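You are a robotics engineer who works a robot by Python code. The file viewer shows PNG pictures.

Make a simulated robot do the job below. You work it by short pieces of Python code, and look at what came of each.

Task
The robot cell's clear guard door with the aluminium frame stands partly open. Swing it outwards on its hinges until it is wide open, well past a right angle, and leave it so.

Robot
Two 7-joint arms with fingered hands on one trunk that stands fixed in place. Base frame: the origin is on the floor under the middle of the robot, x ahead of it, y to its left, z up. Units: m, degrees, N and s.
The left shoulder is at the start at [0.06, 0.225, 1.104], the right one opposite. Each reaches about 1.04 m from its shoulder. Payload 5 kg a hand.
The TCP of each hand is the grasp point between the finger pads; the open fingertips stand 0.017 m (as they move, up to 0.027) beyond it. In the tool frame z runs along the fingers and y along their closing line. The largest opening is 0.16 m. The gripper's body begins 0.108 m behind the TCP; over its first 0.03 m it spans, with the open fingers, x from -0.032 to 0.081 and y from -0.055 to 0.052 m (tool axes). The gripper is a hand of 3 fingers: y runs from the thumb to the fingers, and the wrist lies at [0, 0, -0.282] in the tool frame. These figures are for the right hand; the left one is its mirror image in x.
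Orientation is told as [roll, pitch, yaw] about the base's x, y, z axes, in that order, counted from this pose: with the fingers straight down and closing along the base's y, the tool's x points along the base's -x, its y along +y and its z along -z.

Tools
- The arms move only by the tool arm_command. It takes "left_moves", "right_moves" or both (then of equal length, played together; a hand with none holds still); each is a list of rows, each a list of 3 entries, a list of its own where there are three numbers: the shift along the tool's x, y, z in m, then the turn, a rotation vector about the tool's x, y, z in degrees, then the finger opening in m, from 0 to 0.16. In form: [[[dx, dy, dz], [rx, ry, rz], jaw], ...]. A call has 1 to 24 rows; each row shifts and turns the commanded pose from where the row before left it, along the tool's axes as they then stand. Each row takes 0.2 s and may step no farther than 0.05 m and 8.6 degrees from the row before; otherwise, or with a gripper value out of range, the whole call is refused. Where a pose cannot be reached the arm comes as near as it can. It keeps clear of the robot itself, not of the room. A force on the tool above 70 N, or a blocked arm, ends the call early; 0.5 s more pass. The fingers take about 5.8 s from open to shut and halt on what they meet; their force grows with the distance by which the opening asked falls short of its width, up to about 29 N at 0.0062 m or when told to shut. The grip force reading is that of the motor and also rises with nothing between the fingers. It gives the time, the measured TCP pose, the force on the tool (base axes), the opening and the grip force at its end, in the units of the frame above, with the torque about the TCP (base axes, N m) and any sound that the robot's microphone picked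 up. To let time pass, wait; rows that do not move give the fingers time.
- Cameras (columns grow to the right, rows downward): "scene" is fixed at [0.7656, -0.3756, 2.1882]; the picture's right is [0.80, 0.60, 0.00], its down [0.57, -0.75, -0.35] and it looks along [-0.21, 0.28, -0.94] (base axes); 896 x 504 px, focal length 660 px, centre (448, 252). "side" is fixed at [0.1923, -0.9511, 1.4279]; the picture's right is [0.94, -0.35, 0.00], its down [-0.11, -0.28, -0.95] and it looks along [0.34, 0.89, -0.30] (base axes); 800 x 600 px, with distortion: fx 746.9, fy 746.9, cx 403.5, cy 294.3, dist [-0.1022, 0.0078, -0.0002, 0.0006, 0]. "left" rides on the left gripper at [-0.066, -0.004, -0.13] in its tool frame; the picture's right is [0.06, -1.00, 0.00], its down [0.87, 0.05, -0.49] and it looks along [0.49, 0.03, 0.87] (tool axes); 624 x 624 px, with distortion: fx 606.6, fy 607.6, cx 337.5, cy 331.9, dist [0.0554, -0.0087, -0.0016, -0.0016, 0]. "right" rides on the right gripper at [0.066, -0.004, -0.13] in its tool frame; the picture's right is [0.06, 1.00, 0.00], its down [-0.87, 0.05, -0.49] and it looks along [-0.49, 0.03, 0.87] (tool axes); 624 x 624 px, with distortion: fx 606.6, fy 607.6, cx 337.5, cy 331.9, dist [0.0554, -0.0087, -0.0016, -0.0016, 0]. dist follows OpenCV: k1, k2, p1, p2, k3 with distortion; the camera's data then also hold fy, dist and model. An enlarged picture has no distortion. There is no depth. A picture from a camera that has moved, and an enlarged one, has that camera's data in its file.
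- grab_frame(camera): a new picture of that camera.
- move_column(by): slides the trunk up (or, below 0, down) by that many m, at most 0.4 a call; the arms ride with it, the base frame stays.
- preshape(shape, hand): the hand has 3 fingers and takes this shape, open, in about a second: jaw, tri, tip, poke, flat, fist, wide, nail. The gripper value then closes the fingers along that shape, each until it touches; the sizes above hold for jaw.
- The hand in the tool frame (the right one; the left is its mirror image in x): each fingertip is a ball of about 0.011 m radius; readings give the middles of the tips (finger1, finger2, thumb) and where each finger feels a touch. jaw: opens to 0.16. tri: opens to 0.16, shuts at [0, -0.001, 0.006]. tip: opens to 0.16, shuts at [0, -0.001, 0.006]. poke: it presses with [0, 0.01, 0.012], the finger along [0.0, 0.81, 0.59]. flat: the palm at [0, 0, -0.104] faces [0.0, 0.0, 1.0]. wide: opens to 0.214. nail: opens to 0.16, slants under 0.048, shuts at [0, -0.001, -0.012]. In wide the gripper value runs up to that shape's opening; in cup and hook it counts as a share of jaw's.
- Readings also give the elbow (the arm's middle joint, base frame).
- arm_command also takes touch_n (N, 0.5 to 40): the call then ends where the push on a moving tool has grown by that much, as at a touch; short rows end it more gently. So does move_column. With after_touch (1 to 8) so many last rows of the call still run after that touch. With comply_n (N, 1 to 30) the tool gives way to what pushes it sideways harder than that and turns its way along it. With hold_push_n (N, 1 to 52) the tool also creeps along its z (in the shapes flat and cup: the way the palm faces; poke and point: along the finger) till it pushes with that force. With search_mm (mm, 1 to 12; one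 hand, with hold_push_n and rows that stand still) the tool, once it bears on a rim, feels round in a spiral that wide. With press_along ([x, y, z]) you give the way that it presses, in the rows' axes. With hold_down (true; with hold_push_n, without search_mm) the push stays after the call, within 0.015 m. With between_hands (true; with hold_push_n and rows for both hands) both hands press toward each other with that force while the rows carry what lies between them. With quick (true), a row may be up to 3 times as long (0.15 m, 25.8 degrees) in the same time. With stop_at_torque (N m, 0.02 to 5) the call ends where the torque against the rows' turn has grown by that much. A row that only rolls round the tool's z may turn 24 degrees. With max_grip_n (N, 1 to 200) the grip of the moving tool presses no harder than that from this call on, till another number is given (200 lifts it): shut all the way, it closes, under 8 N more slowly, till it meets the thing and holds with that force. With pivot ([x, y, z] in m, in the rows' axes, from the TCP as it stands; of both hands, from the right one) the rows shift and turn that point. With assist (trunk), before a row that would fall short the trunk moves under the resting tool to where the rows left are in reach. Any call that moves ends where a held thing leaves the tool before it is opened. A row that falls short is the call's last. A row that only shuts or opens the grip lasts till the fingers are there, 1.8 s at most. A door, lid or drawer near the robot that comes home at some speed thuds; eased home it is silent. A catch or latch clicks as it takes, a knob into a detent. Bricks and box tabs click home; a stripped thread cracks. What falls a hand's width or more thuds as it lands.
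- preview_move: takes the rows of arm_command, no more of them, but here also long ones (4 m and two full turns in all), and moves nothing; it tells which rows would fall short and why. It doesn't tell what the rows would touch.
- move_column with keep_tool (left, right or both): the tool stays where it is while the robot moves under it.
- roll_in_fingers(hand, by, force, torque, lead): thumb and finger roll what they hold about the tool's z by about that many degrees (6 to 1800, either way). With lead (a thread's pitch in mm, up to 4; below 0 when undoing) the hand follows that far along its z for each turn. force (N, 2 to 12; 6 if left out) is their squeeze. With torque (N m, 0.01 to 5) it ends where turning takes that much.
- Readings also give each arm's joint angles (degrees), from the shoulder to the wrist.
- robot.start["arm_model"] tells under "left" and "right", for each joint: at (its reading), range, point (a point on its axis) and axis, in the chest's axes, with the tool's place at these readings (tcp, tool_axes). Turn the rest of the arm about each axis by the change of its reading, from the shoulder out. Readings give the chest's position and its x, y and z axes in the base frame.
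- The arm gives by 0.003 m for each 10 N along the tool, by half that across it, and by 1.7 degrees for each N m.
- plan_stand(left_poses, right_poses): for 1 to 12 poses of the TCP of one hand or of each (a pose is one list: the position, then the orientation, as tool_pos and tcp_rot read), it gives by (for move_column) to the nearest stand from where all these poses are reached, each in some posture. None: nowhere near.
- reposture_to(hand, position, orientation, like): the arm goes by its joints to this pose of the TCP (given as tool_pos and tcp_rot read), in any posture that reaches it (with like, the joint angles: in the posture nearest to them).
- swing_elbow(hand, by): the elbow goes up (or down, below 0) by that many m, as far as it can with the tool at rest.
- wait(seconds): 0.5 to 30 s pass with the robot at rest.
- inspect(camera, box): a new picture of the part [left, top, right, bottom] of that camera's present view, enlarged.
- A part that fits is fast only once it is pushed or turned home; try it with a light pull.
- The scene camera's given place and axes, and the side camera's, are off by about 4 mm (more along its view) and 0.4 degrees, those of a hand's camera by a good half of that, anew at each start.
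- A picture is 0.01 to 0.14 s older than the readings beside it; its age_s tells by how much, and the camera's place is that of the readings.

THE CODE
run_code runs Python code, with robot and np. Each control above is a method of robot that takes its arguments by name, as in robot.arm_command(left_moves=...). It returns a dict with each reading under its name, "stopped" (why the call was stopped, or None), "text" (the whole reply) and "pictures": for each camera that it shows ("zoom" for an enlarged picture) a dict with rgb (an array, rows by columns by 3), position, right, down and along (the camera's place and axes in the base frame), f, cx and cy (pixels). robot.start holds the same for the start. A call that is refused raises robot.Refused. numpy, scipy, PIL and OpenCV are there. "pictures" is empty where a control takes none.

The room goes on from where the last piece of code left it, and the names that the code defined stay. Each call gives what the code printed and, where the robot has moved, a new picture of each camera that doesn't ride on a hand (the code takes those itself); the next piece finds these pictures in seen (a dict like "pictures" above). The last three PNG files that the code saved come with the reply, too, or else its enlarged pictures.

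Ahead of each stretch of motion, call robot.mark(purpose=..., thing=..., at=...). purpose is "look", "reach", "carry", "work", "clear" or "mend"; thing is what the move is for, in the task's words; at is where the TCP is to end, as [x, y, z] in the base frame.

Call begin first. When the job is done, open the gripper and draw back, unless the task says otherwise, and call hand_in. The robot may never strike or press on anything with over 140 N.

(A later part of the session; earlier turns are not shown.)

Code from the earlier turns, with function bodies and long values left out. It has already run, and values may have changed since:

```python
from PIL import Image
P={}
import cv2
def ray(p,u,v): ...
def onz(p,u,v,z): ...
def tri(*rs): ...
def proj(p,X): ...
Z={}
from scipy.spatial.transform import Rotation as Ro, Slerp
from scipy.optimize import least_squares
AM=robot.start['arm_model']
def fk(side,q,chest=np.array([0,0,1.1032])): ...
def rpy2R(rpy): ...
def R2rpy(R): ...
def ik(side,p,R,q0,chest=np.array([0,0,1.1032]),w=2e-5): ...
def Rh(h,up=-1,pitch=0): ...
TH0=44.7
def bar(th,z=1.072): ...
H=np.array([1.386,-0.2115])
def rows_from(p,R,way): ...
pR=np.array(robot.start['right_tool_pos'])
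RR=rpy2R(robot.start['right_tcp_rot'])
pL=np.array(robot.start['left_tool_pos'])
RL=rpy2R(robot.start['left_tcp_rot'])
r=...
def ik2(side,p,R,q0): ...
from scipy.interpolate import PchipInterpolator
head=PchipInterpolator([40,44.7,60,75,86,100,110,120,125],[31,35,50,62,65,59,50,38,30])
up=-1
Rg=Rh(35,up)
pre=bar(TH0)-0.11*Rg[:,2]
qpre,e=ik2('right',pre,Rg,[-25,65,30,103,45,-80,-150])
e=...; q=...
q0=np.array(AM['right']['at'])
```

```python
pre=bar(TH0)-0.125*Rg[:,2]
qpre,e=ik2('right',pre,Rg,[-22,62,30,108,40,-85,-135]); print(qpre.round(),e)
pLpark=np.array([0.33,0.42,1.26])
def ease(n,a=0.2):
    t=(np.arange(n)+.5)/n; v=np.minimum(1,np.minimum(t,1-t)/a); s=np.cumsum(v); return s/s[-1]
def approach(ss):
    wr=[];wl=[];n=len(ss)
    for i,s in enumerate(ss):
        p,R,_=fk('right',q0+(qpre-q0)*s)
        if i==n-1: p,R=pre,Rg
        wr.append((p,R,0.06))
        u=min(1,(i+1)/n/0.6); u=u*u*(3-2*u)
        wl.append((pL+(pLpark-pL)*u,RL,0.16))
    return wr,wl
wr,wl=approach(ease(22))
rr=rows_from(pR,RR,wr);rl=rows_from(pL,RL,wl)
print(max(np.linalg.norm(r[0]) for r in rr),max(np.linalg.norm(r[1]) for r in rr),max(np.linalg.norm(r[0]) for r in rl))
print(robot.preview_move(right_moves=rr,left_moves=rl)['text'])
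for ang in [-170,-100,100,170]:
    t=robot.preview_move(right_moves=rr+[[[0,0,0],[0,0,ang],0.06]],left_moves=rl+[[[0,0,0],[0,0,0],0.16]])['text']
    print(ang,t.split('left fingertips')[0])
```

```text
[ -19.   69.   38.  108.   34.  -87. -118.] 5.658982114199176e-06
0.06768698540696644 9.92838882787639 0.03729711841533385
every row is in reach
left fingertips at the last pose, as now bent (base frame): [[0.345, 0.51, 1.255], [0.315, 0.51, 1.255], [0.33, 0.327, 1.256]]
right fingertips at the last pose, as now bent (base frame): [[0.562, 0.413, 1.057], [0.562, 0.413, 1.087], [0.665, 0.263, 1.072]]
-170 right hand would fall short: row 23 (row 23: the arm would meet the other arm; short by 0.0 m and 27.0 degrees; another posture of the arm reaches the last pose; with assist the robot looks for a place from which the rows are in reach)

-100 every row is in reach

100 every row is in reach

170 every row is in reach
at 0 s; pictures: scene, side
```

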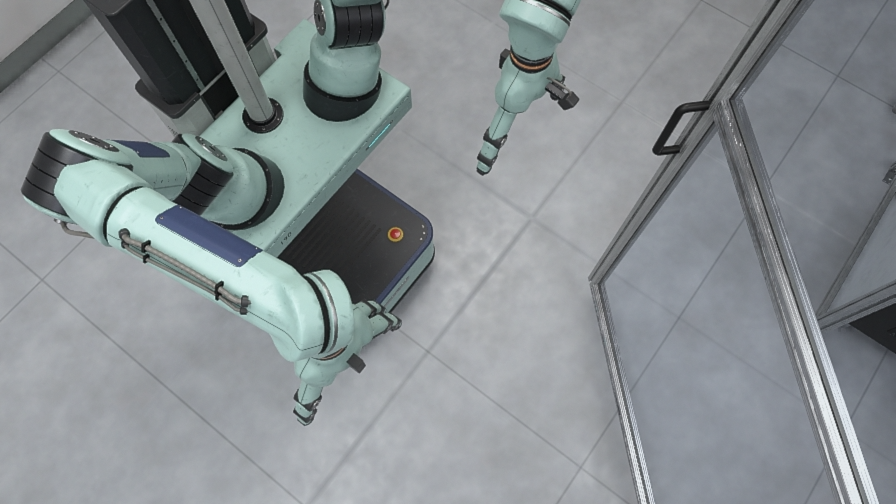

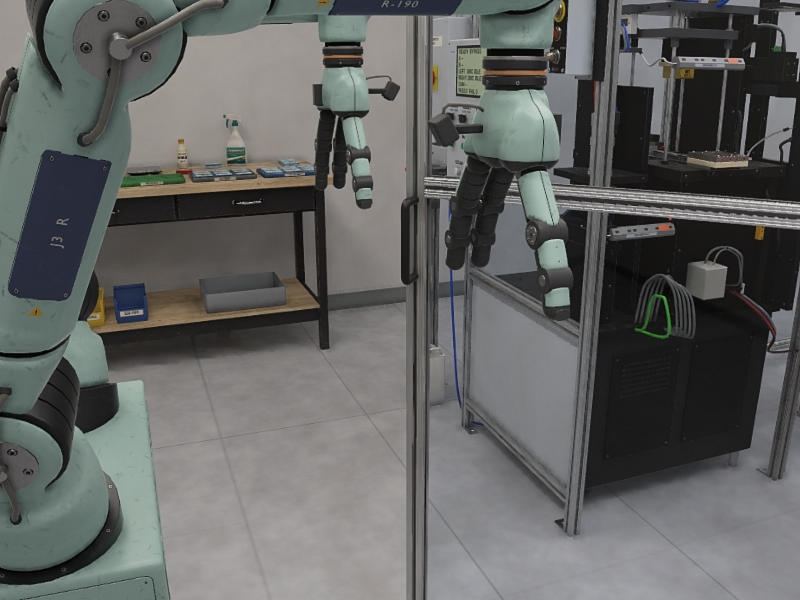

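```python
ss=np.linspace(0,1,201); F=[fk('right',q0+(qpre-q0)*s) for s in ss]
c=np.r_[0,np.cumsum([max(np.linalg.norm(b[0]-a[0])/0.05,np.degrees(Ro.from_matrix(a[1].T@b[1]).magnitude())/8.6) for a,b in zip(F,F[1:])])]
wr,wl=approach(np.interp(ease(24,0.15)*c[-1],c,ss))
wr=[(p,R,0.055) for p,R,j in wr]
rr=rows_from(pR,RR,wr);rl=rows_from(pL,RL,wl)
m=(max(np.linalg.norm(r[0]) for r in rr),max(np.linalg.norm(r[1]) for r in rr)); print(c[-1],m)
t=robot.preview_move(right_moves=rr,left_moves=rl)['text']; print(t)
def show(r):
    for k in r:
        if k in('stopped','time','chest position') or k.startswith('right') or 'sound' in k or 'touch' in k: print(k,':',r[k])
if t.startswith('every') and m[0]<0.05 and m[1]<8.6:
    robot.mark(purpose='reach',thing="guard door's handle",at=pre.tolist())
    r=robot.arm_command(right_moves=rr,left_moves=rl); print(r['text'])
    cp,cR=pre.copy(),Rg.copy()
    g=robot.grab_frame(camera='right')['pictures']['right']; Z['r1']=g; Image.fromarray(g['rgb']).save('r1.png')
```

```text
16.37878710392593 (np.float64(0.040056572837304925), np.float64(6.870946836372805))
every row is in reach
left fingertips at the last pose, as now bent (base frame): [[0.345, 0.51, 1.255], [0.315, 0.51, 1.255], [0.33, 0.327, 1.256]]
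right fingertips at the last pose, as now bent (base frame): [[0.562, 0.413, 1.057], [0.562, 0.413, 1.087], [0.665, 0.263, 1.072]]
time: 5.3
left_tool_pos: [0.3303, 0.4201, 1.2624]
left_tcp_rot: [0.0, 0.0, 0.0]
left_wrist_force: [0.6, -0.2, 0.2]
left_ft_torque: [-0.01, -0.01, 0.02]
left_finger_gap: 0.1599
left_gripper_force: 0.1
left_shape: jaw
left_fingertips: [[-0.0146, 0.0908, 0.0059], [0.0151, 0.0907, 0.0056], [-0.0003, -0.0923, 0.0055]]
left_joint angles: [-15.3, -16.8, -15.1, 98.7, -65.4, 119.9, 46.7]
left_elbow: [-0.013, 0.3877, 1.4689]
right_tool_pos: [0.6101, 0.3352, 1.0724]
right_tcp_rot: [55.6, -89.8, -20.9]
right_wrist_force: [0.0, 0.2, 0.4]
right_ft_torque: [-0.02, -0.01, 0.0]
right_finger_gap: 0.0556
right_gripper_force: 0.1
right_shape: jaw
right_fingertips: [[0.0149, 0.0383, 0.0054], [-0.0147, 0.038, 0.0055], [0.0, -0.0395, 0.0048]]
right_joint angles: [-42.5, 60.0, 7.9, 107.5, 38.5, -80.5, -93.8]
right_elbow: [0.327, -0.0441, 1.3483]
left joints allow a turn about the tool's z of: [220.0, -130.0]
right joints allow a turn about the tool's z of: [350.0, -140.0]
trunk travel left (down, up): [-0.492, 0.098]
chest position: [-0.0001, 0.0001, 1.1031]
chest axes: [[1.0, -0.0001, -0.0001], [0.0001, 1.0, -0.0002], [0.0001, 0.0002, 1.0]]
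at 5 s; pictures: scene, side, r1.png
```

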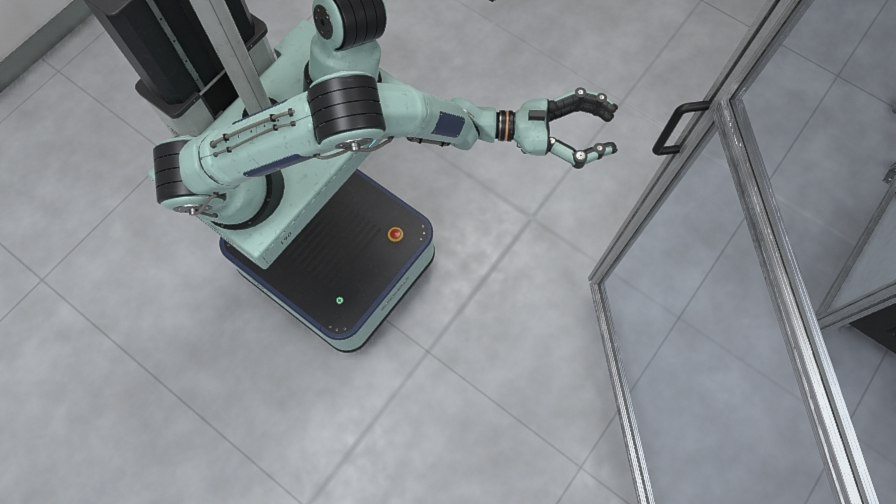

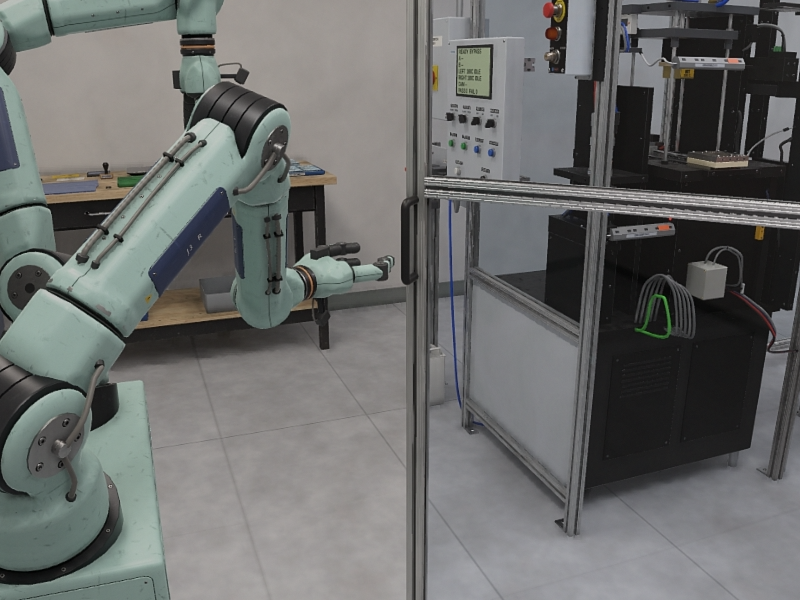

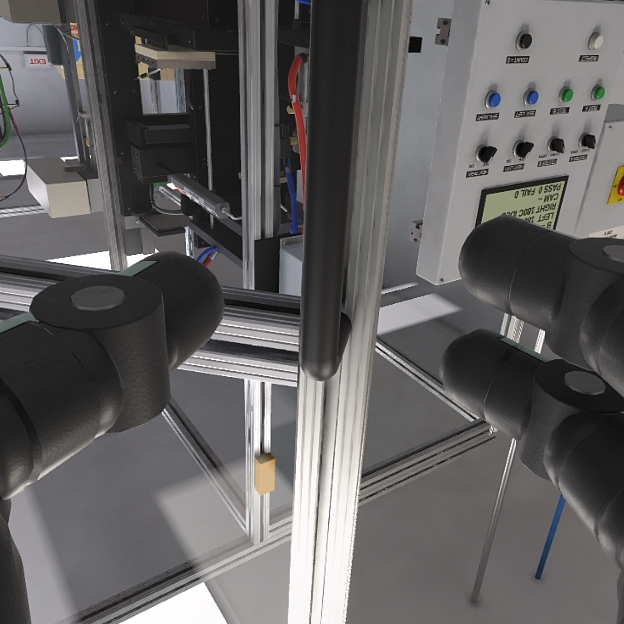

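```python
print(proj(g,[bar(TH0,z) for z in [1.02,1.072,1.12,1.152]]))
print(tri(ray(g,321,360),ray(Z['sh'],375,188),ray(Z['dh'],311,158)))
for (u,v) in [(337,20),(328,180),(322,300)]:
    o,d=ray(g,u,v); s=((bar(TH0)-o)@cR[:,2])/(d@cR[:,2]); X=o+s*d; print(X, cR.T@(X-cp))
r_=robot.inspect(camera='scene',box=[500,60,740,195]); Z['s1']=r_['pictures']['zoom']
im=Z['s1']['rgb'].copy()
pm=np.array(r['right_tool_pos']);Rm=rpy2R(r['right_tcp_rot'])
print(cR.T@(pm-cp),np.degrees(Ro.from_matrix(cR.T@Rm).as_rotvec()))
for uv in proj(Z['s1'],[pm+Rm@np.array(t) for t in r['right_fingertips']]+[bar(TH0)]): cv2.circle(im,tuple(int(round(a)) for a in uv),3,(255,0,0),-1)
Image.fromarray(im).save('s1.png')
r_=robot.inspect(camera='side',box=[290,180,450,300]); Z['d1']=r_['pictures']['zoom']
im=Z['d1']['rgb'].copy()
for uv in proj(Z['d1'],[pm+Rm@np.array(t) for t in r['right_fingertips']]+[bar(TH0)]): cv2.circle(im,tuple(int(round(a)) for a in uv),3,(255,0,0),-1)
Image.fromarray(im).save('d1.png')
print(proj(g,[pm+Rm@np.array(t) for t in r['right_fingertips']]))
```

```text
[[352.9835  28.1   ]
 [343.9198 170.9257]
 [337.0886 277.2547]
 [333.1379 338.2176]]
(array([0.7061, 0.3992, 1.1572]), [0.002867472120877408, 0.003229447441286673, 0.004729880344828723])
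[0.7122 0.4021 1.0178] [ 0.0542 -0.006   0.125 ]
[0.7124 0.4018 1.0762] [-0.0042 -0.0064  0.125 ]
[0.7123 0.4018 1.1319] [-0.0599 -0.0063  0.125 ]
[-0.0004 -0.0023  0.003 ] [0.3    0.1126 0.1653]
[[502.0186 247.5796]
 [478.3818 353.3897]
 [176.2318 287.0533]]
at 5 s; pictures: s1.png, d1.png
```

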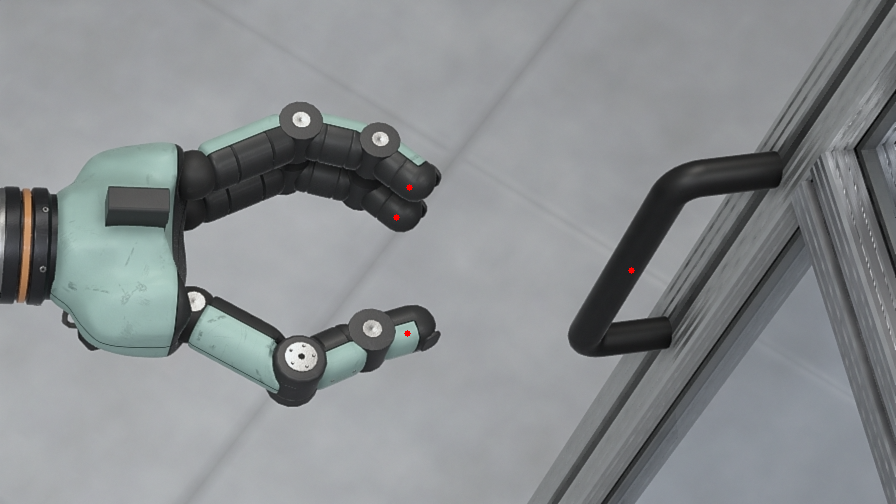

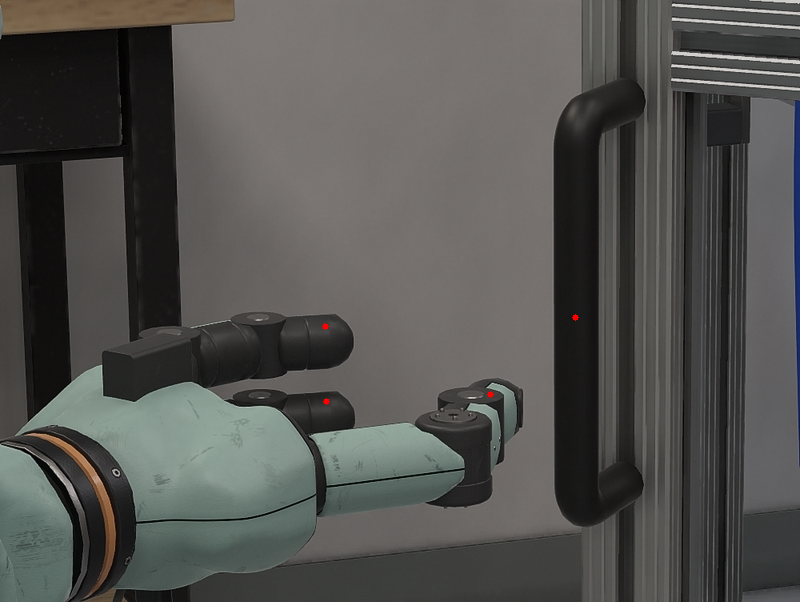

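```python
top,e1=tri(ray(Z['s1'],677-5,190+6),ray(Z['d1'],578-3,119-14),ray(g,321,360-10))
bot,e2=tri(ray(Z['s1'],587-5,339+6),ray(Z['d1'],578-3,503-14))
ft,e3=tri(ray(Z['s1'],780-5,168+6),ray(Z['d1'],628-3,98-14))
print(top,e1,bot,e2,ft,e3)
for X in (top,bot,ft): print(cR.T@(X-cp))
```

```text
[0.7071 0.3982 1.1567] [0.002751662597772094, 0.003110839035988953, 0.0015489180044865522] [0.7073 0.4002 1.0018] [0.0008367154368176861, 0.0008367154368176155] [0.7414 0.4343 1.1593] [0.0005676874616445167, 0.0005676874616446297]
[-0.0847 -0.0063  0.1186]
[ 0.0702 -0.0047  0.1199]
[-0.0873  0.0036  0.1674]
at 5 s; pictures: none, as the robot has not moved
```

```python
B0=np.array([0.7078,0.3995]); TH0=45.0; ZB=1.077
def bar(th,z=None):
    a=np.radians(th-TH0); c,s=np.cos(a),np.sin(a)
    return np.r_[H+np.array([[c,-s],[s,c]])@(B0-H),ZB if z is None else z]
rd=robot.grab_frame(camera='right'); print(rd['text'][:600])
if 'right_tool_pos' in rd: pm=np.array(rd['right_tool_pos']);Rm=rpy2R(rd['right_tcp_rot'])
Rg=Rh(35); pg=bar(TH0)+0.002*Rg[:,2]
sl=Slerp([0,1],Ro.from_matrix([Rm,Rg]))
way=[(pm+(pg-pm)*s,sl(min(1,s)).as_matrix(),j) for s,j in zip(ease(8,0.4),[.055,.055,.05,.046,.042,.038,.034,.03])]
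way+=[(pg,Rg,0.0)]*2
robot.mark(purpose='reach',thing="guard door's handle",at=pg.tolist())
r=robot.arm_command(right_moves=rows_from(pm,Rm,way),max_grip_n=18); show(r)
g=robot.grab_frame(camera='right')['pictures']['right']; Image.fromarray(g['rgb']).save('r2.png')
Z['s2']=robot.inspect(camera='scene',box=[580,80,760,181])['pictures']['zoom']; Image.fromarray(Z['s2']['rgb']).save('s2.png')
```

```text
taken
stopped : None
time : 9.3
right_tool_pos : [0.7078, 0.4007, 1.078]
right_tcp_rot : [141.3, -89.8, -106.1]
right_wrist_force : [3.1, -0.8, -0.6]
right_mean force : [2.51, -1.28, 0.54]
right_ft_torque : [-0.03, 0.04, 0.01]
right_finger_gap : 0.0086
right_gripper_force : 18.2
right_shape : jaw
right_fingertips : [[0.0152, 0.0095, 0.0045], [-0.0153, 0.0093, 0.0051], [0.0002, -0.0159, 0.0035]]
right_touch : [[0.0155, 0.004, -0.0009], [-0.0146, 0.0032, -0.0017], [-0.0002, -0.0105, -0.0029]]
right_joint angles : [-42.5, 69.6, 4.9, 81.3, 30.8, -59.8, -102.4]
right_elbow : [0.3449, -0.0129, 1.2925]
right joints allow a turn about the tool's z of : [360.0, -140.0]
chest position : [0.0001, -0.0, 1.1035]
at 9 s; pictures: scene, side, r2.png, s2.png
```

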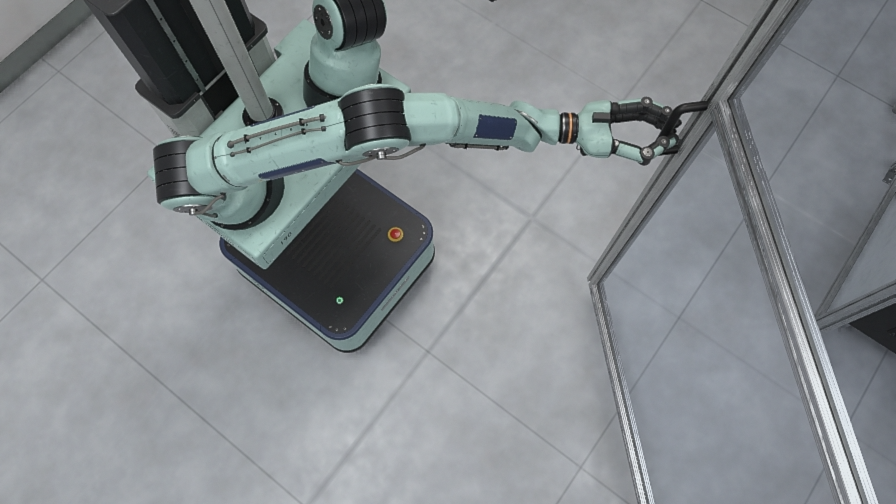

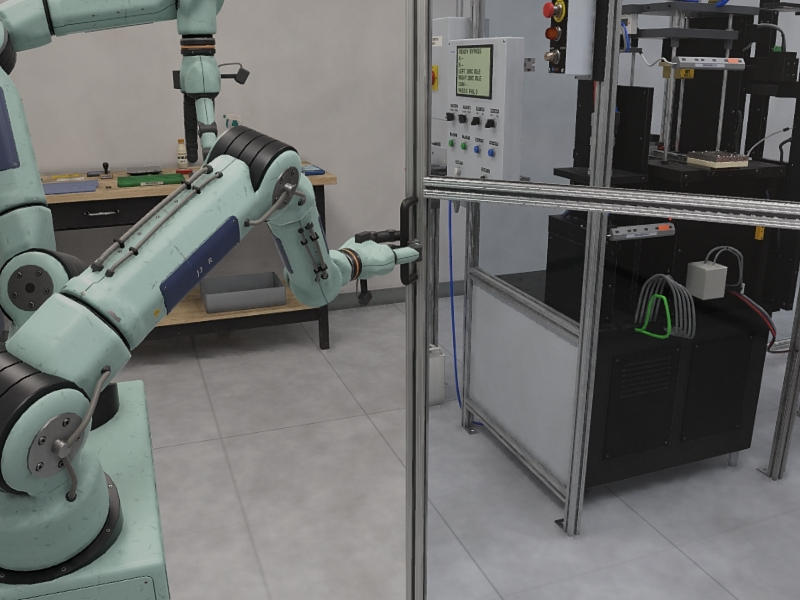

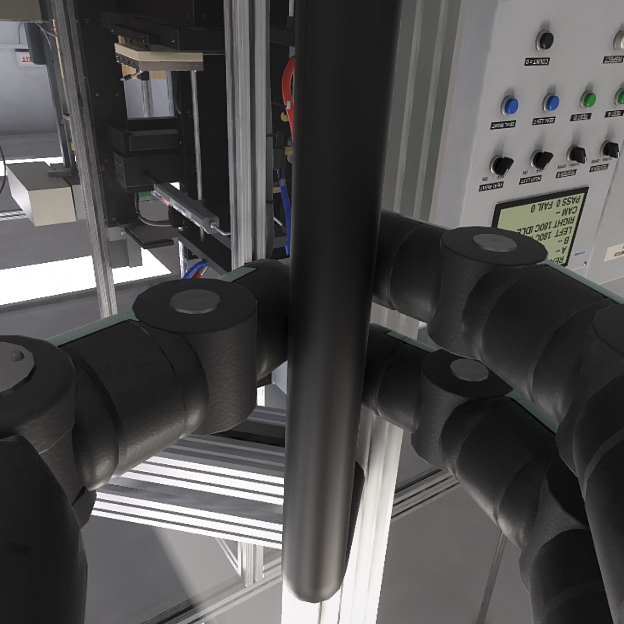

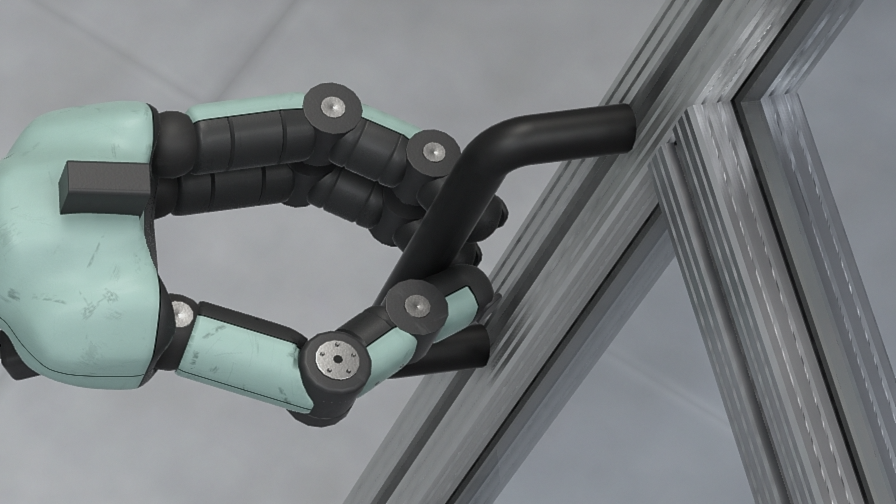

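```python
pm=np.array(r['right_tool_pos']);Rm=rpy2R(r['right_tcp_rot'])
boff=np.array([0,-0.003,-0.009])
Bw=pm+Rm@boff; B0=Bw[:2]; ZB=pm[2]; TH0=45.3
print(Bw,np.linalg.norm(B0-H))
head=PchipInterpolator([TH0,60,75,88,100,110,116],[35,49.5,61,65,63,57,52])
def tcp(th,h=None):
    R=Rh(float(head(th)) if h is None else h); return bar(th)-R@boff,R
cp,cR=pm.copy(),Rh(35)
way=[(*tcp(th),0.0) for th in np.linspace(TH0,115,24)[1:]]
t=robot.preview_move(right_moves=rows_from(cp,cR,way))['text']; print(t)
if t.startswith('every'):
    way=[(*tcp(TH0+(72-TH0)*s),0.0) for s in ease(24,0.22)]
    robot.mark(purpose='work',thing='guard door',at=way[-1][0].tolist())
    r=robot.arm_command(right_moves=rows_from(cp,cR,way)); show(r); cp,cR=way[-1][:2]; print(cp)
    g=robot.grab_frame(camera='right')['pictures']['right']; Image.fromarray(g['rgb']).save('r3.png')
```

```text
[0.7022 0.3931 1.078 ] 0.9127487561815615
every row is in reach
right fingertips at the last pose, as now bent (base frame): [[0.583, -0.624, 1.063], [0.583, -0.624, 1.093], [0.603, -0.64, 1.078]]
stopped : None
time : 14.4
right_tool_pos : [0.5087, 0.0288, 1.0771]
right_tcp_rot : [-35.8, -89.7, 95.3]
right_wrist_force : [7.6, -2.0, 0.1]
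right_ft_torque : [-0.01, 0.0, 0.07]
right_finger_gap : 0.0
right_gripper_force : 17.9
right_shape : jaw
right_fingertips : [[0.015, -0.0005, 0.004], [-0.0148, 0.0004, 0.0044], [-0.0002, -0.0105, 0.002]]
right_touch : [None, None, [0.0002, -0.0073, -0.0045]]
right_joint angles : [-5.2, 31.7, -5.6, 144.8, -33.3, -87.1, -70.5]
right_elbow : [0.3032, -0.3151, 1.4126]
right joints allow a turn about the tool's z of : [360.0, -180.0]
chest position : [0.0004, -0.0002, 1.1034]
[0.5055 0.0306 1.078 ]
at 14 s; pictures: scene, side, r3.png
```

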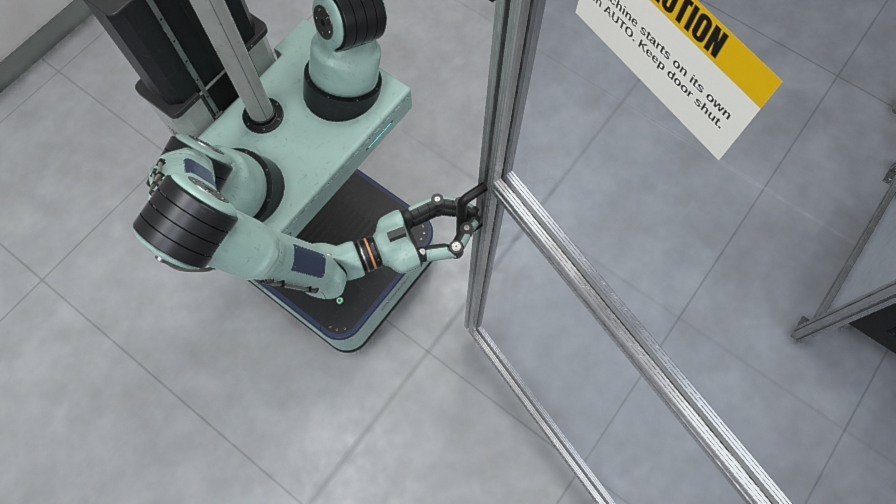

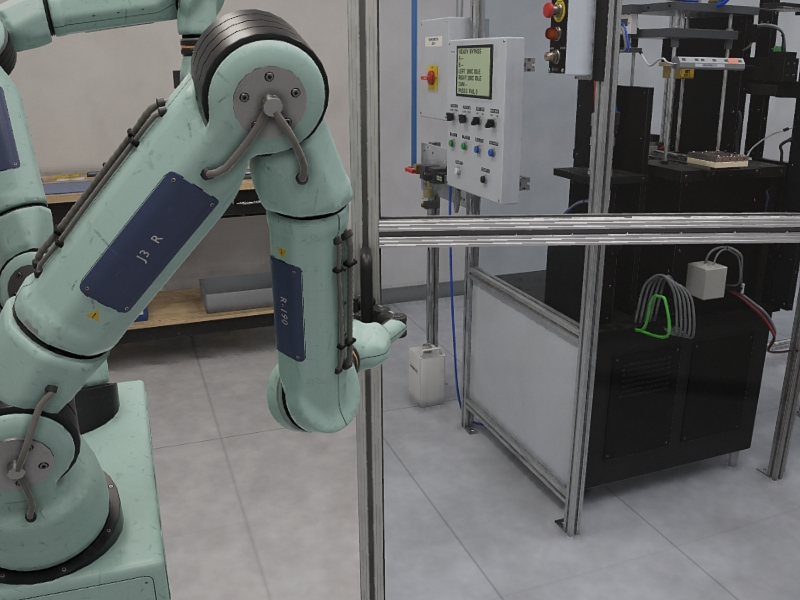

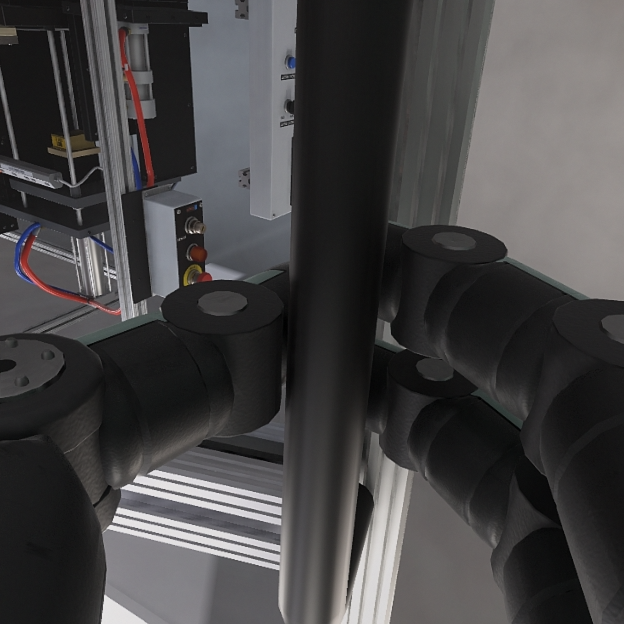

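```python
pm=np.array(r['right_tool_pos']);Rm=rpy2R(r['right_tcp_rot'])
bnew=np.array([0,-0.003,-0.016])
Bw=pm+Rm@bnew; rad0=np.linalg.norm(B0-H)
def ang(B): 
    a=lambda v:np.degrees(np.arctan2(-v[0],v[1])); return TH0+a(B[:2]-H)-a(B0-H)
Bc=cp+cR@bnew
print('meas',Bw,np.linalg.norm(Bw[:2]-H),ang(Bw),'cmd',np.linalg.norm(Bc[:2]-H),ang(Bc),rad0)
def tcp2(th,h,rad,b=bnew):
    R=Rh(h); B=bar(th); B[:2]=H+(B[:2]-H)*rad/rad0; return B-R@b,R
th1=ang(Bc); rc=np.linalg.norm(Bc[:2]-H); rm_=np.linalg.norm(Bw[:2]-H); h1=float(head(72))
head=PchipInterpolator([th1,80,90,100,110,116],[h1,63,65,63,57,52])
way=[]
for i,s in enumerate(ease(24,0.22)):
    th=th1+(100-th1)*s
    way.append((*tcp2(th,float(head(th)),rc+(rm_-rc)*min(1,(i+1)/4)),0.0))
rows=rows_from(cp,cR,way)
t=robot.preview_move(right_moves=rows)['text']; print(t)
if t.startswith('every'):
    robot.mark(purpose='work',thing='guard door',at=way[-1][0].tolist())
    r=robot.arm_command(right_moves=rows); show(r); cp,cR=way[-1][:2]; print(cp)
    g=robot.grab_frame(camera='right')['pictures']['right']; Image.fromarray(g['rgb']).save('r4.png')
```

```text
meas [0.5032 0.0135 1.0772] 0.9110544091464629 72.48194492146848 cmd 0.9146838441512958 72.42184009289045 0.9127487561815615
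every row is in reach
right fingertips at the last pose, as now bent (base frame): [[0.507, -0.4, 1.063], [0.506, -0.4, 1.093], [0.516, -0.406, 1.078]]
stopped : stopped in row 18 (right hand): the held thing left the tool; the commanded pose is now the measured one
time : 18.7
right_tool_pos : [0.4887, -0.3128, 1.0777]
right_tcp_rot : [37.0, -89.8, 28.2]
right_wrist_force : [3.3, 0.8, 0.1]
right_ft_torque : [0.0, 0.02, 0.07]
right_finger_gap : 0.0
right_gripper_force : 17.9
right_shape : jaw
right_fingertips : [[0.015, -0.0005, 0.004], [-0.0152, 0.0005, 0.0037], [-0.0002, -0.0105, 0.002]]
right_joint angles : [30.3, 26.4, -20.5, 116.6, -74.0, -117.2, -27.4]
right_elbow : [0.24, -0.4529, 1.3841]
right joints allow a turn about the tool's z of : [200.0, -170.0]
chest position : [0.0002, -0.0002, 1.1037]
[ 0.5037 -0.4042  1.078 ]
at 19 s; pictures: scene, side, r4.png
```

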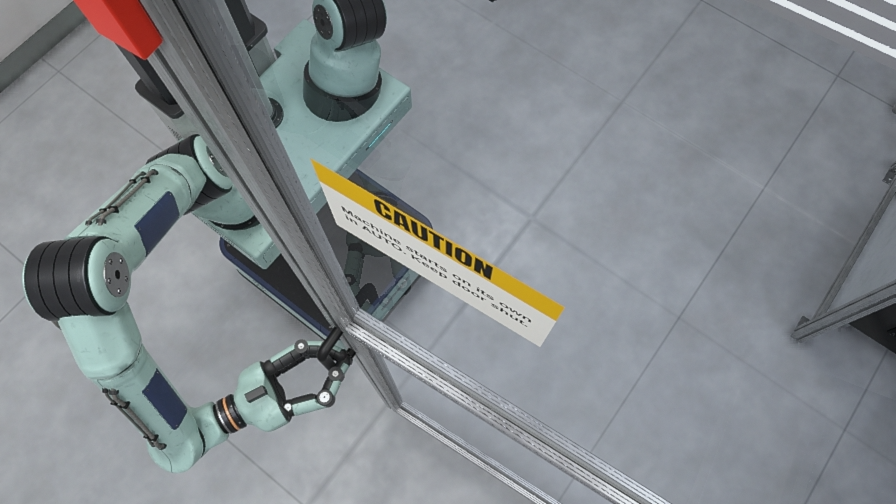

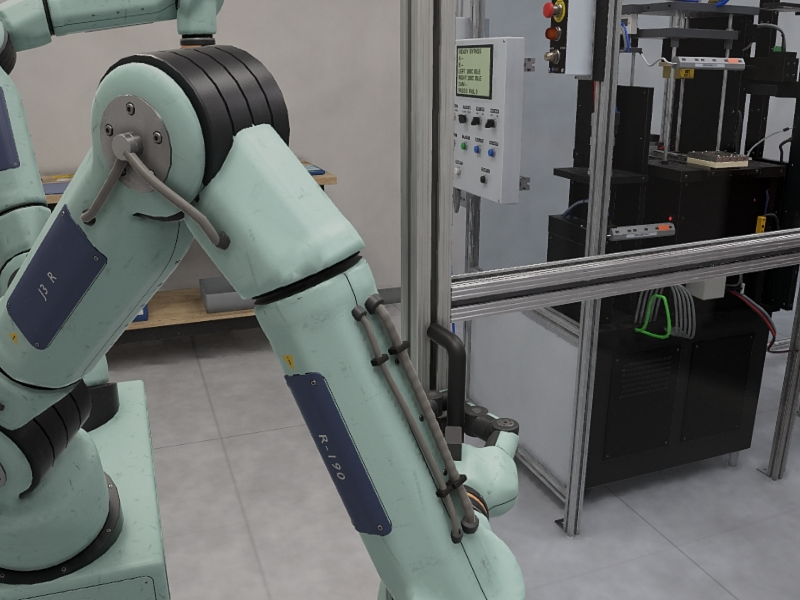

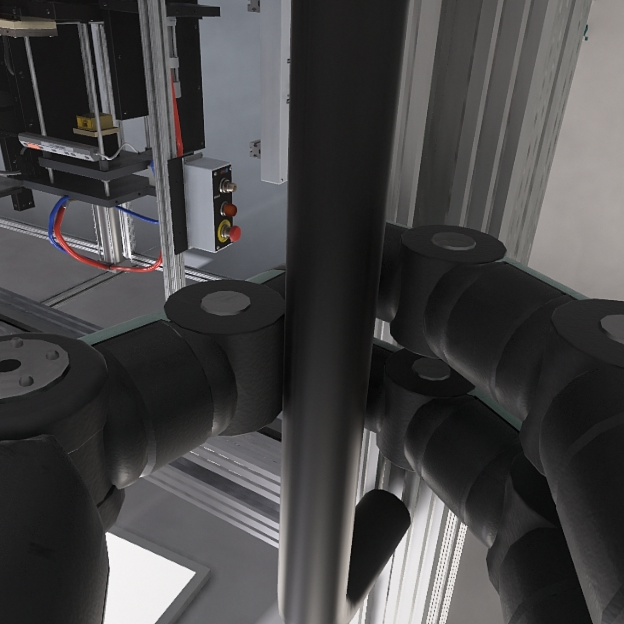

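```python
pm=np.array(r['right_tool_pos']);Rm=rpy2R(r['right_tcp_rot'])
Z['s4']=robot.inspect(camera='scene',box=[250,310,410,410])['pictures']['zoom']; Image.fromarray(Z['s4']['rgb']).save('s4.png')
Z['d4']=robot.inspect(camera='side',box=[380,310,560,470])['pictures']['zoom']; Image.fromarray(Z['d4']['rgb']).save('d4.png')
def bar_tool(g,ul,ur,v,pm,Rm,dia=0.0168):
    o,a=ray(g,ul,v);_,b=ray(g,ur,v)
    a=a[:2]/np.linalg.norm(a[:2]);b=b[:2]/np.linalg.norm(b[:2]); m=(a+b)/np.linalg.norm(a+b)
    X=np.r_[o[:2]+m*dia/2/np.sin(np.arccos(a@b)/2),pm[2]]; return X,Rm.T@(X-pm)
X,bt=bar_tool(g,287,386,200,pm,Rm); print(X,bt,np.linalg.norm(X[:2]-H),ang(X),np.degrees(np.arctan2(Rm[1,2],Rm[0,2])))
for te,he in [(112,56),(114,52),(116,50),(118,46),(120,42),(121,40),(123,35)]:
    hd=PchipInterpolator([ang(X),te],[65,he])
    way=[(*tcp2(th,float(hd(th)),0.911,np.array([0,-0.003,-0.018])),0.0) for th in np.linspace(ang(X),te,21)[1:]]
    print(te,he,robot.preview_move(right_moves=rows_from(pm,Rm,way))['text'].split('right fingertips')[0])
```

```text
[ 0.4792 -0.3423  1.0777] [ 0.0001 -0.0037 -0.0307] 0.9161890525966339 94.98576772720631 65.20016777229725
112 56 every row is in reach

114 52 every row is in reach

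116 50 every row is in reach

118 46 every row is in reach

120 42 every row is in reach

121 40 every row is in reach

123 35 right hand would fall short: row 20 (row 20: the arm is stretched; short by 0.015 m and 1.0 degrees; no clear posture reaches the last pose from here; it does with the tool turned by [0.0, 0.0, -15.0] degrees about the base axes; with assist the robot looks for a place from which the rows are in reach)
at 19 s; pictures: scene, side, s4.png, d4.png
```

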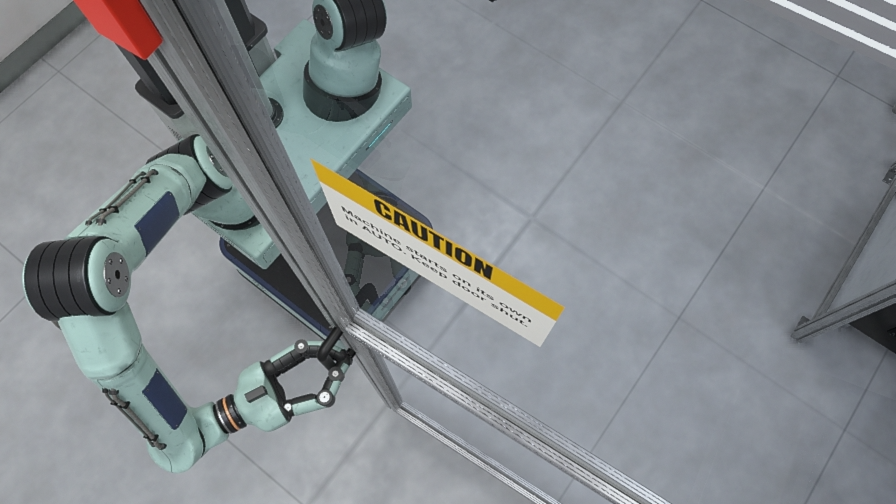

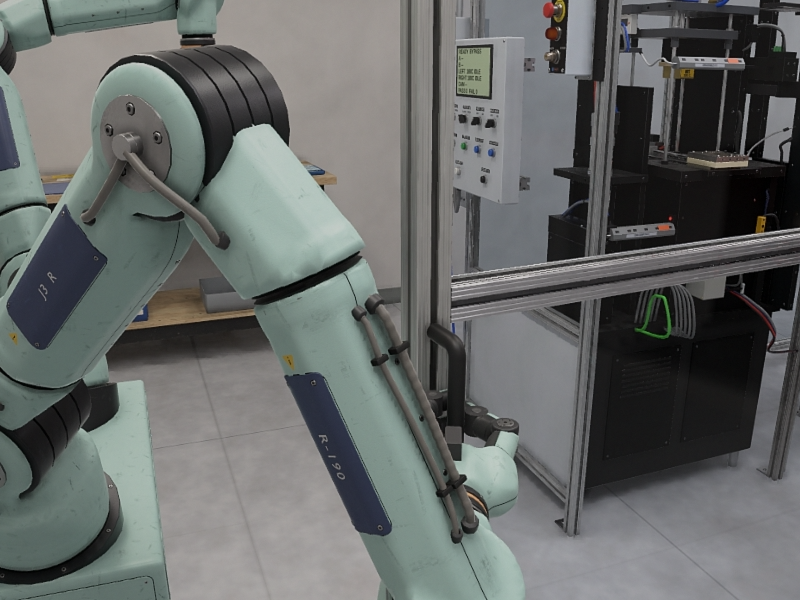

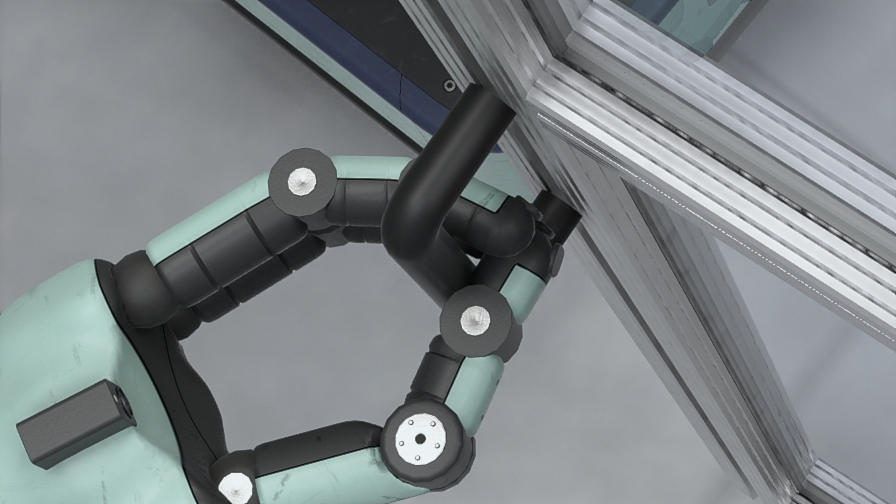

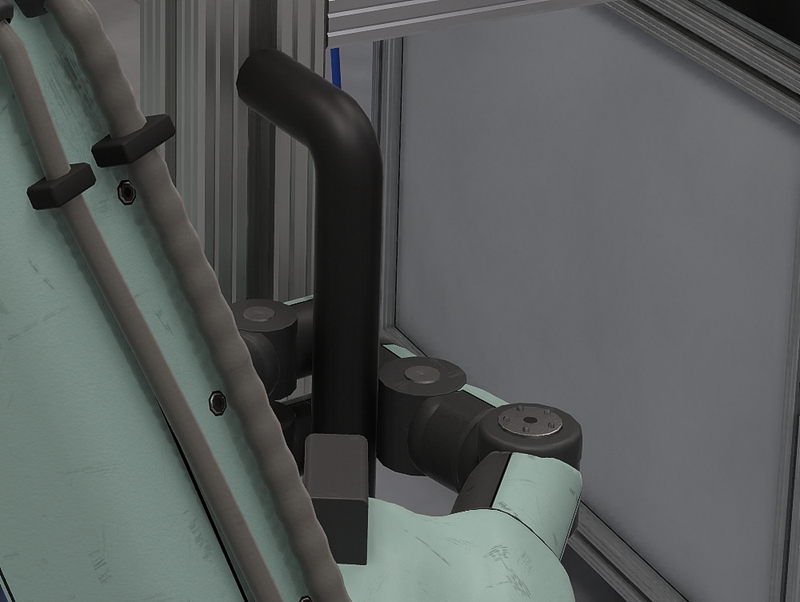

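```python
zf=pm[2]+0.015
for n,uv,z in [('f mid',(301,181),zf+.013),('f tip',(500,226),zf),('f base',(146,288),zf),('f dist outer',(408,160),zf+.011),('t dist',(475,320),pm[2]+.012),('t mid',(420,439),pm[2]+.014),('bar top',(411,230),1.158),('foot',(494,97),1.158)]:
    X_=onz(Z['s4'],*uv,z); print(n,X_,Rm.T@(X_-pm))
for n,uv,x in [('f dist cap',(453,241),0.015+.012),('f2 dist cap',(430,369),-0.015+.012),('t dist cap',(226,303),.012),('t mid',(5,367),.014),('f mid',(630,327),.028)]:
    X_=onz(g,*uv,pm[2]-x); print(n,Rm.T@(X_-pm))
a=onz(Z['s4'],540,114,1.19);b=onz(Z['s4'],895,340,1.19); d=a-b; print('rail angle',np.degrees(np.arctan2(-d[0],d[1])))
a=onz(P['scene'],731,100,1.19);b=onz(P['scene'],873,503,1.19); d=a-b; print('start angle',np.degrees(np.arctan2(-d[0],d[1])))
print(tri(ray(Z['s4'],411,230),ray(Z['d4'],346,142)),tri(ray(Z['s4'],494,97),ray(Z['d4'],268,80)))
```

```text
f mid [ 0.4301 -0.3372  1.1057] [-0.0278  0.043  -0.0469]
f tip [ 0.4888 -0.3083  1.0927] [-0.015   0.0019  0.0041]
f base [ 0.409  -0.3945  1.0927] [-0.0146  0.0381 -0.1076]
f dist outer [ 0.453  -0.3105  1.1037] [-0.0259  0.0334 -0.013 ]
t dist [ 0.5017 -0.3369  1.0897] [-0.012  -0.0219 -0.0165]
t mid [ 0.513  -0.3772  1.0917] [-0.014  -0.0491 -0.0483]
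bar top [ 0.4839 -0.33    1.158 ] [-0.0803 -0.0027 -0.0178]
foot [ 0.4771 -0.282   1.158 ] [-0.0803  0.0236  0.0228]
f dist cap [ 0.0271  0.0172 -0.0305]
f2 dist cap [-0.0029  0.018  -0.0258]
t dist cap [ 0.012  -0.0233 -0.03  ]
t mid [ 0.0141 -0.0501 -0.0578]
f mid [ 0.0282  0.0351 -0.0619]
rail angle 94.9845997598462
start angle 45.871479872800094
(array([ 0.4828, -0.3298,  1.154 ]), [8.654614764320537e-05, 8.654614764301937e-05]) (array([ 0.4783, -0.2828,  1.1563]), [0.0018610572585327303, 0.001861057258532697])
at 19 s; pictures: none, as the robot has not moved
```

```python
b3=np.array([0,-0.001,-0.018])
Bc=pm+Rm@b3; th1=ang(Bc); rc=np.linalg.norm(Bc[:2]-H); print(th1,rc)
TE=120.5
hd=PchipInterpolator([th1,103,112,116,TE],[65.2,62,55,49,40])
way=[]
for i,s in enumerate(ease(20,0.1)):
    th=th1+(TE-th1)*s
    way.append((*tcp2(th,float(hd(th)),rc+(0.9085-rc)*min(1,(i+1)/5),b3),0.0))
rows=rows_from(pm,Rm,way)
pe,Re=way[-1][:2]
ext=[(pe-0.03*Re[:,2],Rh(39.5),0.02),(pe-0.06*Re[:,2],Rh(37),0.02),(pe-0.14*Re[:,2],Rh(20),0.05)]
t=robot.preview_move(right_moves=rows_from(pm,Rm,way+ext))['text']; print(t)
if t.startswith('every'):
    robot.mark(purpose='work',thing='guard door',at=pe.tolist())
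    r=robot.arm_command(right_moves=rows,touch_n=18); show(r); cp,cR=pe,Re; print(cp)
    pm=np.array(r['right_tool_pos']);Rm=rpy2R(r['right_tcp_rot']); print(ang(pm+Rm@b3))
    g=robot.grab_frame(camera='right')['pictures']['right']; Image.fromarray(g['rgb']).save('r5.png')
```

```text
94.22047630367942 0.9116192626883158
every row is in reach
right fingertips at the last pose, as now bent (base frame): [[0.538, -0.793, 1.064], [0.538, -0.793, 1.094], [0.54, -0.802, 1.079]]
stopped : None
time : 36.1
right_tool_pos : [0.6424, -0.7015, 1.0807]
right_tcp_rot : [-139.1, -89.8, 179.2]
right_wrist_force : [5.2, 3.5, 3.3]
right_ft_torque : [-0.04, 0.01, 0.04]
right_finger_gap : 0.0
right_gripper_force : 17.9
right_shape : jaw
right_fingertips : [[0.0149, 0.0018, 0.0048], [-0.0151, 0.0016, 0.0051], [0.0, -0.0081, 0.0024]]
right_joint angles : [59.3, 62.9, -1.8, 24.5, -58.4, -122.5, 27.4]
right_elbow : [0.2479, -0.5787, 1.1341]
right joints allow a turn about the tool's z of : [140.0, -200.0]
chest position : [0.0002, 0.0001, 1.1036]
[ 0.6435 -0.7035  1.078 ]
120.35807577751584
at 36 s; pictures: scene, side, r5.png
```

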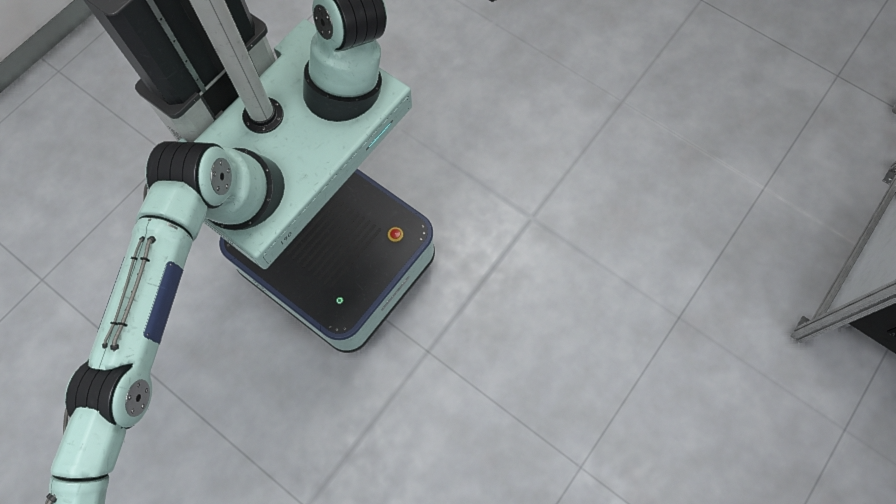

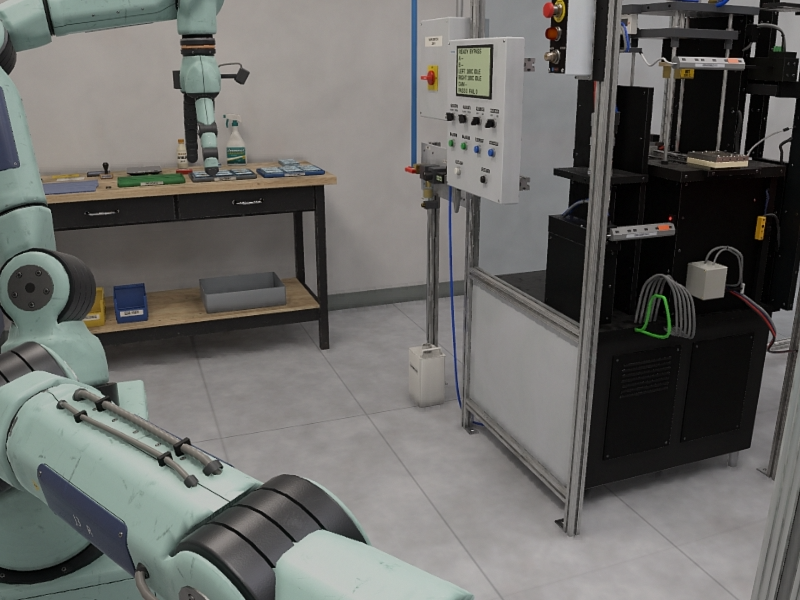

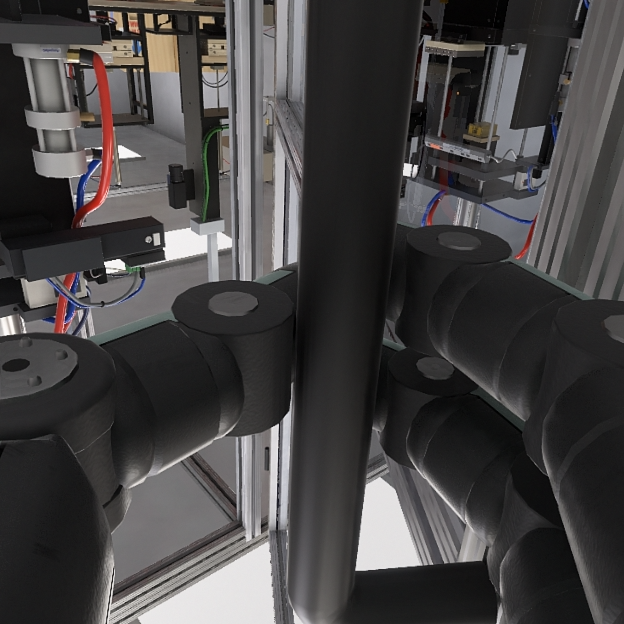

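```python
stage=[(-.0005,-.001,.012,40),(-.0015,-.004,.012,40),(-.002,-.008,.012,40),(-.0025,-.012,.016,40),(-.003,-.016,.020,40),(-.003,-.020,.024,40),(-.003,-.026,.024,39.8),(-.003,-.036,.024,39.4),(-.003,-.052,.024,38.5)]
way=[(cp+cR@np.array([0,y,z]),Rh(h),j) for y,z,j,h in stage]
A=way[-1][0]; Bz=A-0.09*cR[:,2]; C=np.array([0.43,-0.70,1.078])
n=15; v=np.interp(np.arange(n),[0,4,14],[1,1,0.12]); S=np.cumsum(v)/v.sum()
for i,s in enumerate(S):
    way.append(((1-s)**2*A+2*s*(1-s)*Bz+s*s*C,Rh(38.5+(20-38.5)*s),min(0.10,0.028+0.0055*i)))
# clearance of a simple finger outline to the stile
Bb=(pm+Rm@b3)[:2]; th=np.radians(121); dd=np.array([-np.sin(th),np.cos(th)]); nn=np.array([-np.cos(th),-np.sin(th)])
def dst(X):
    u=(X[:2]-Bb)@dd; w=-(X[:2]-Bb)@nn
    return np.hypot(max(abs(u)-0.02,0),max(abs(w-0.0685)-0.02,0))
print([round(min(dst(p+(pm-cp)+R@np.array([0,y+j/2*k,z]))-0.012 for y,z,k in [(0.011,.006,1),(0.029,-.015,.9),(0.047,-.05,.65)]),3) for p,R,j in way])
rows=rows_from(cp,cR,way)
t=robot.preview_move(right_moves=rows)['text']; print(t)
if t.startswith('every'):
    robot.mark(purpose='clear',thing="guard door's handle",at=C.tolist())
    r=robot.arm_command(right_moves=rows); print(r['text'])
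    pm=np.array(r['right_tool_pos']);Rm=rpy2R(r['right_tcp_rot'])
    g=robot.grab_frame(camera='right')['pictures']['right']; Image.fromarray(g['rgb']).save('r6.png')
```

```text
[np.float64(0.002), np.float64(0.003), np.float64(0.004), np.float64(0.004), np.float64(0.003), np.float64(0.002), np.float64(0.005), np.float64(0.012), np.float64(0.022), np.float64(0.029), np.float64(0.038), np.float64(0.048), np.float64(0.059), np.float64(0.07), np.float64(0.08), np.float64(0.089), np.float64(0.096), np.float64(0.104), np.float64(0.112), np.float64(0.12), np.float64(0.127), np.float64(0.134), np.float64(0.139), np.float64(0.141)]
right hand would fall short: row 8 (row 8: the arm is stretched; short by 0.01 m and 0.0 degrees; another posture of the arm reaches the last pose; with assist the robot looks for a place from which the rows are in reach)
right fingertips at the last pose, as now bent (base frame): [[0.432, -0.697, 1.064], [0.432, -0.697, 1.094], [0.433, -0.707, 1.079]]
at 36 s; pictures: scene, side
```

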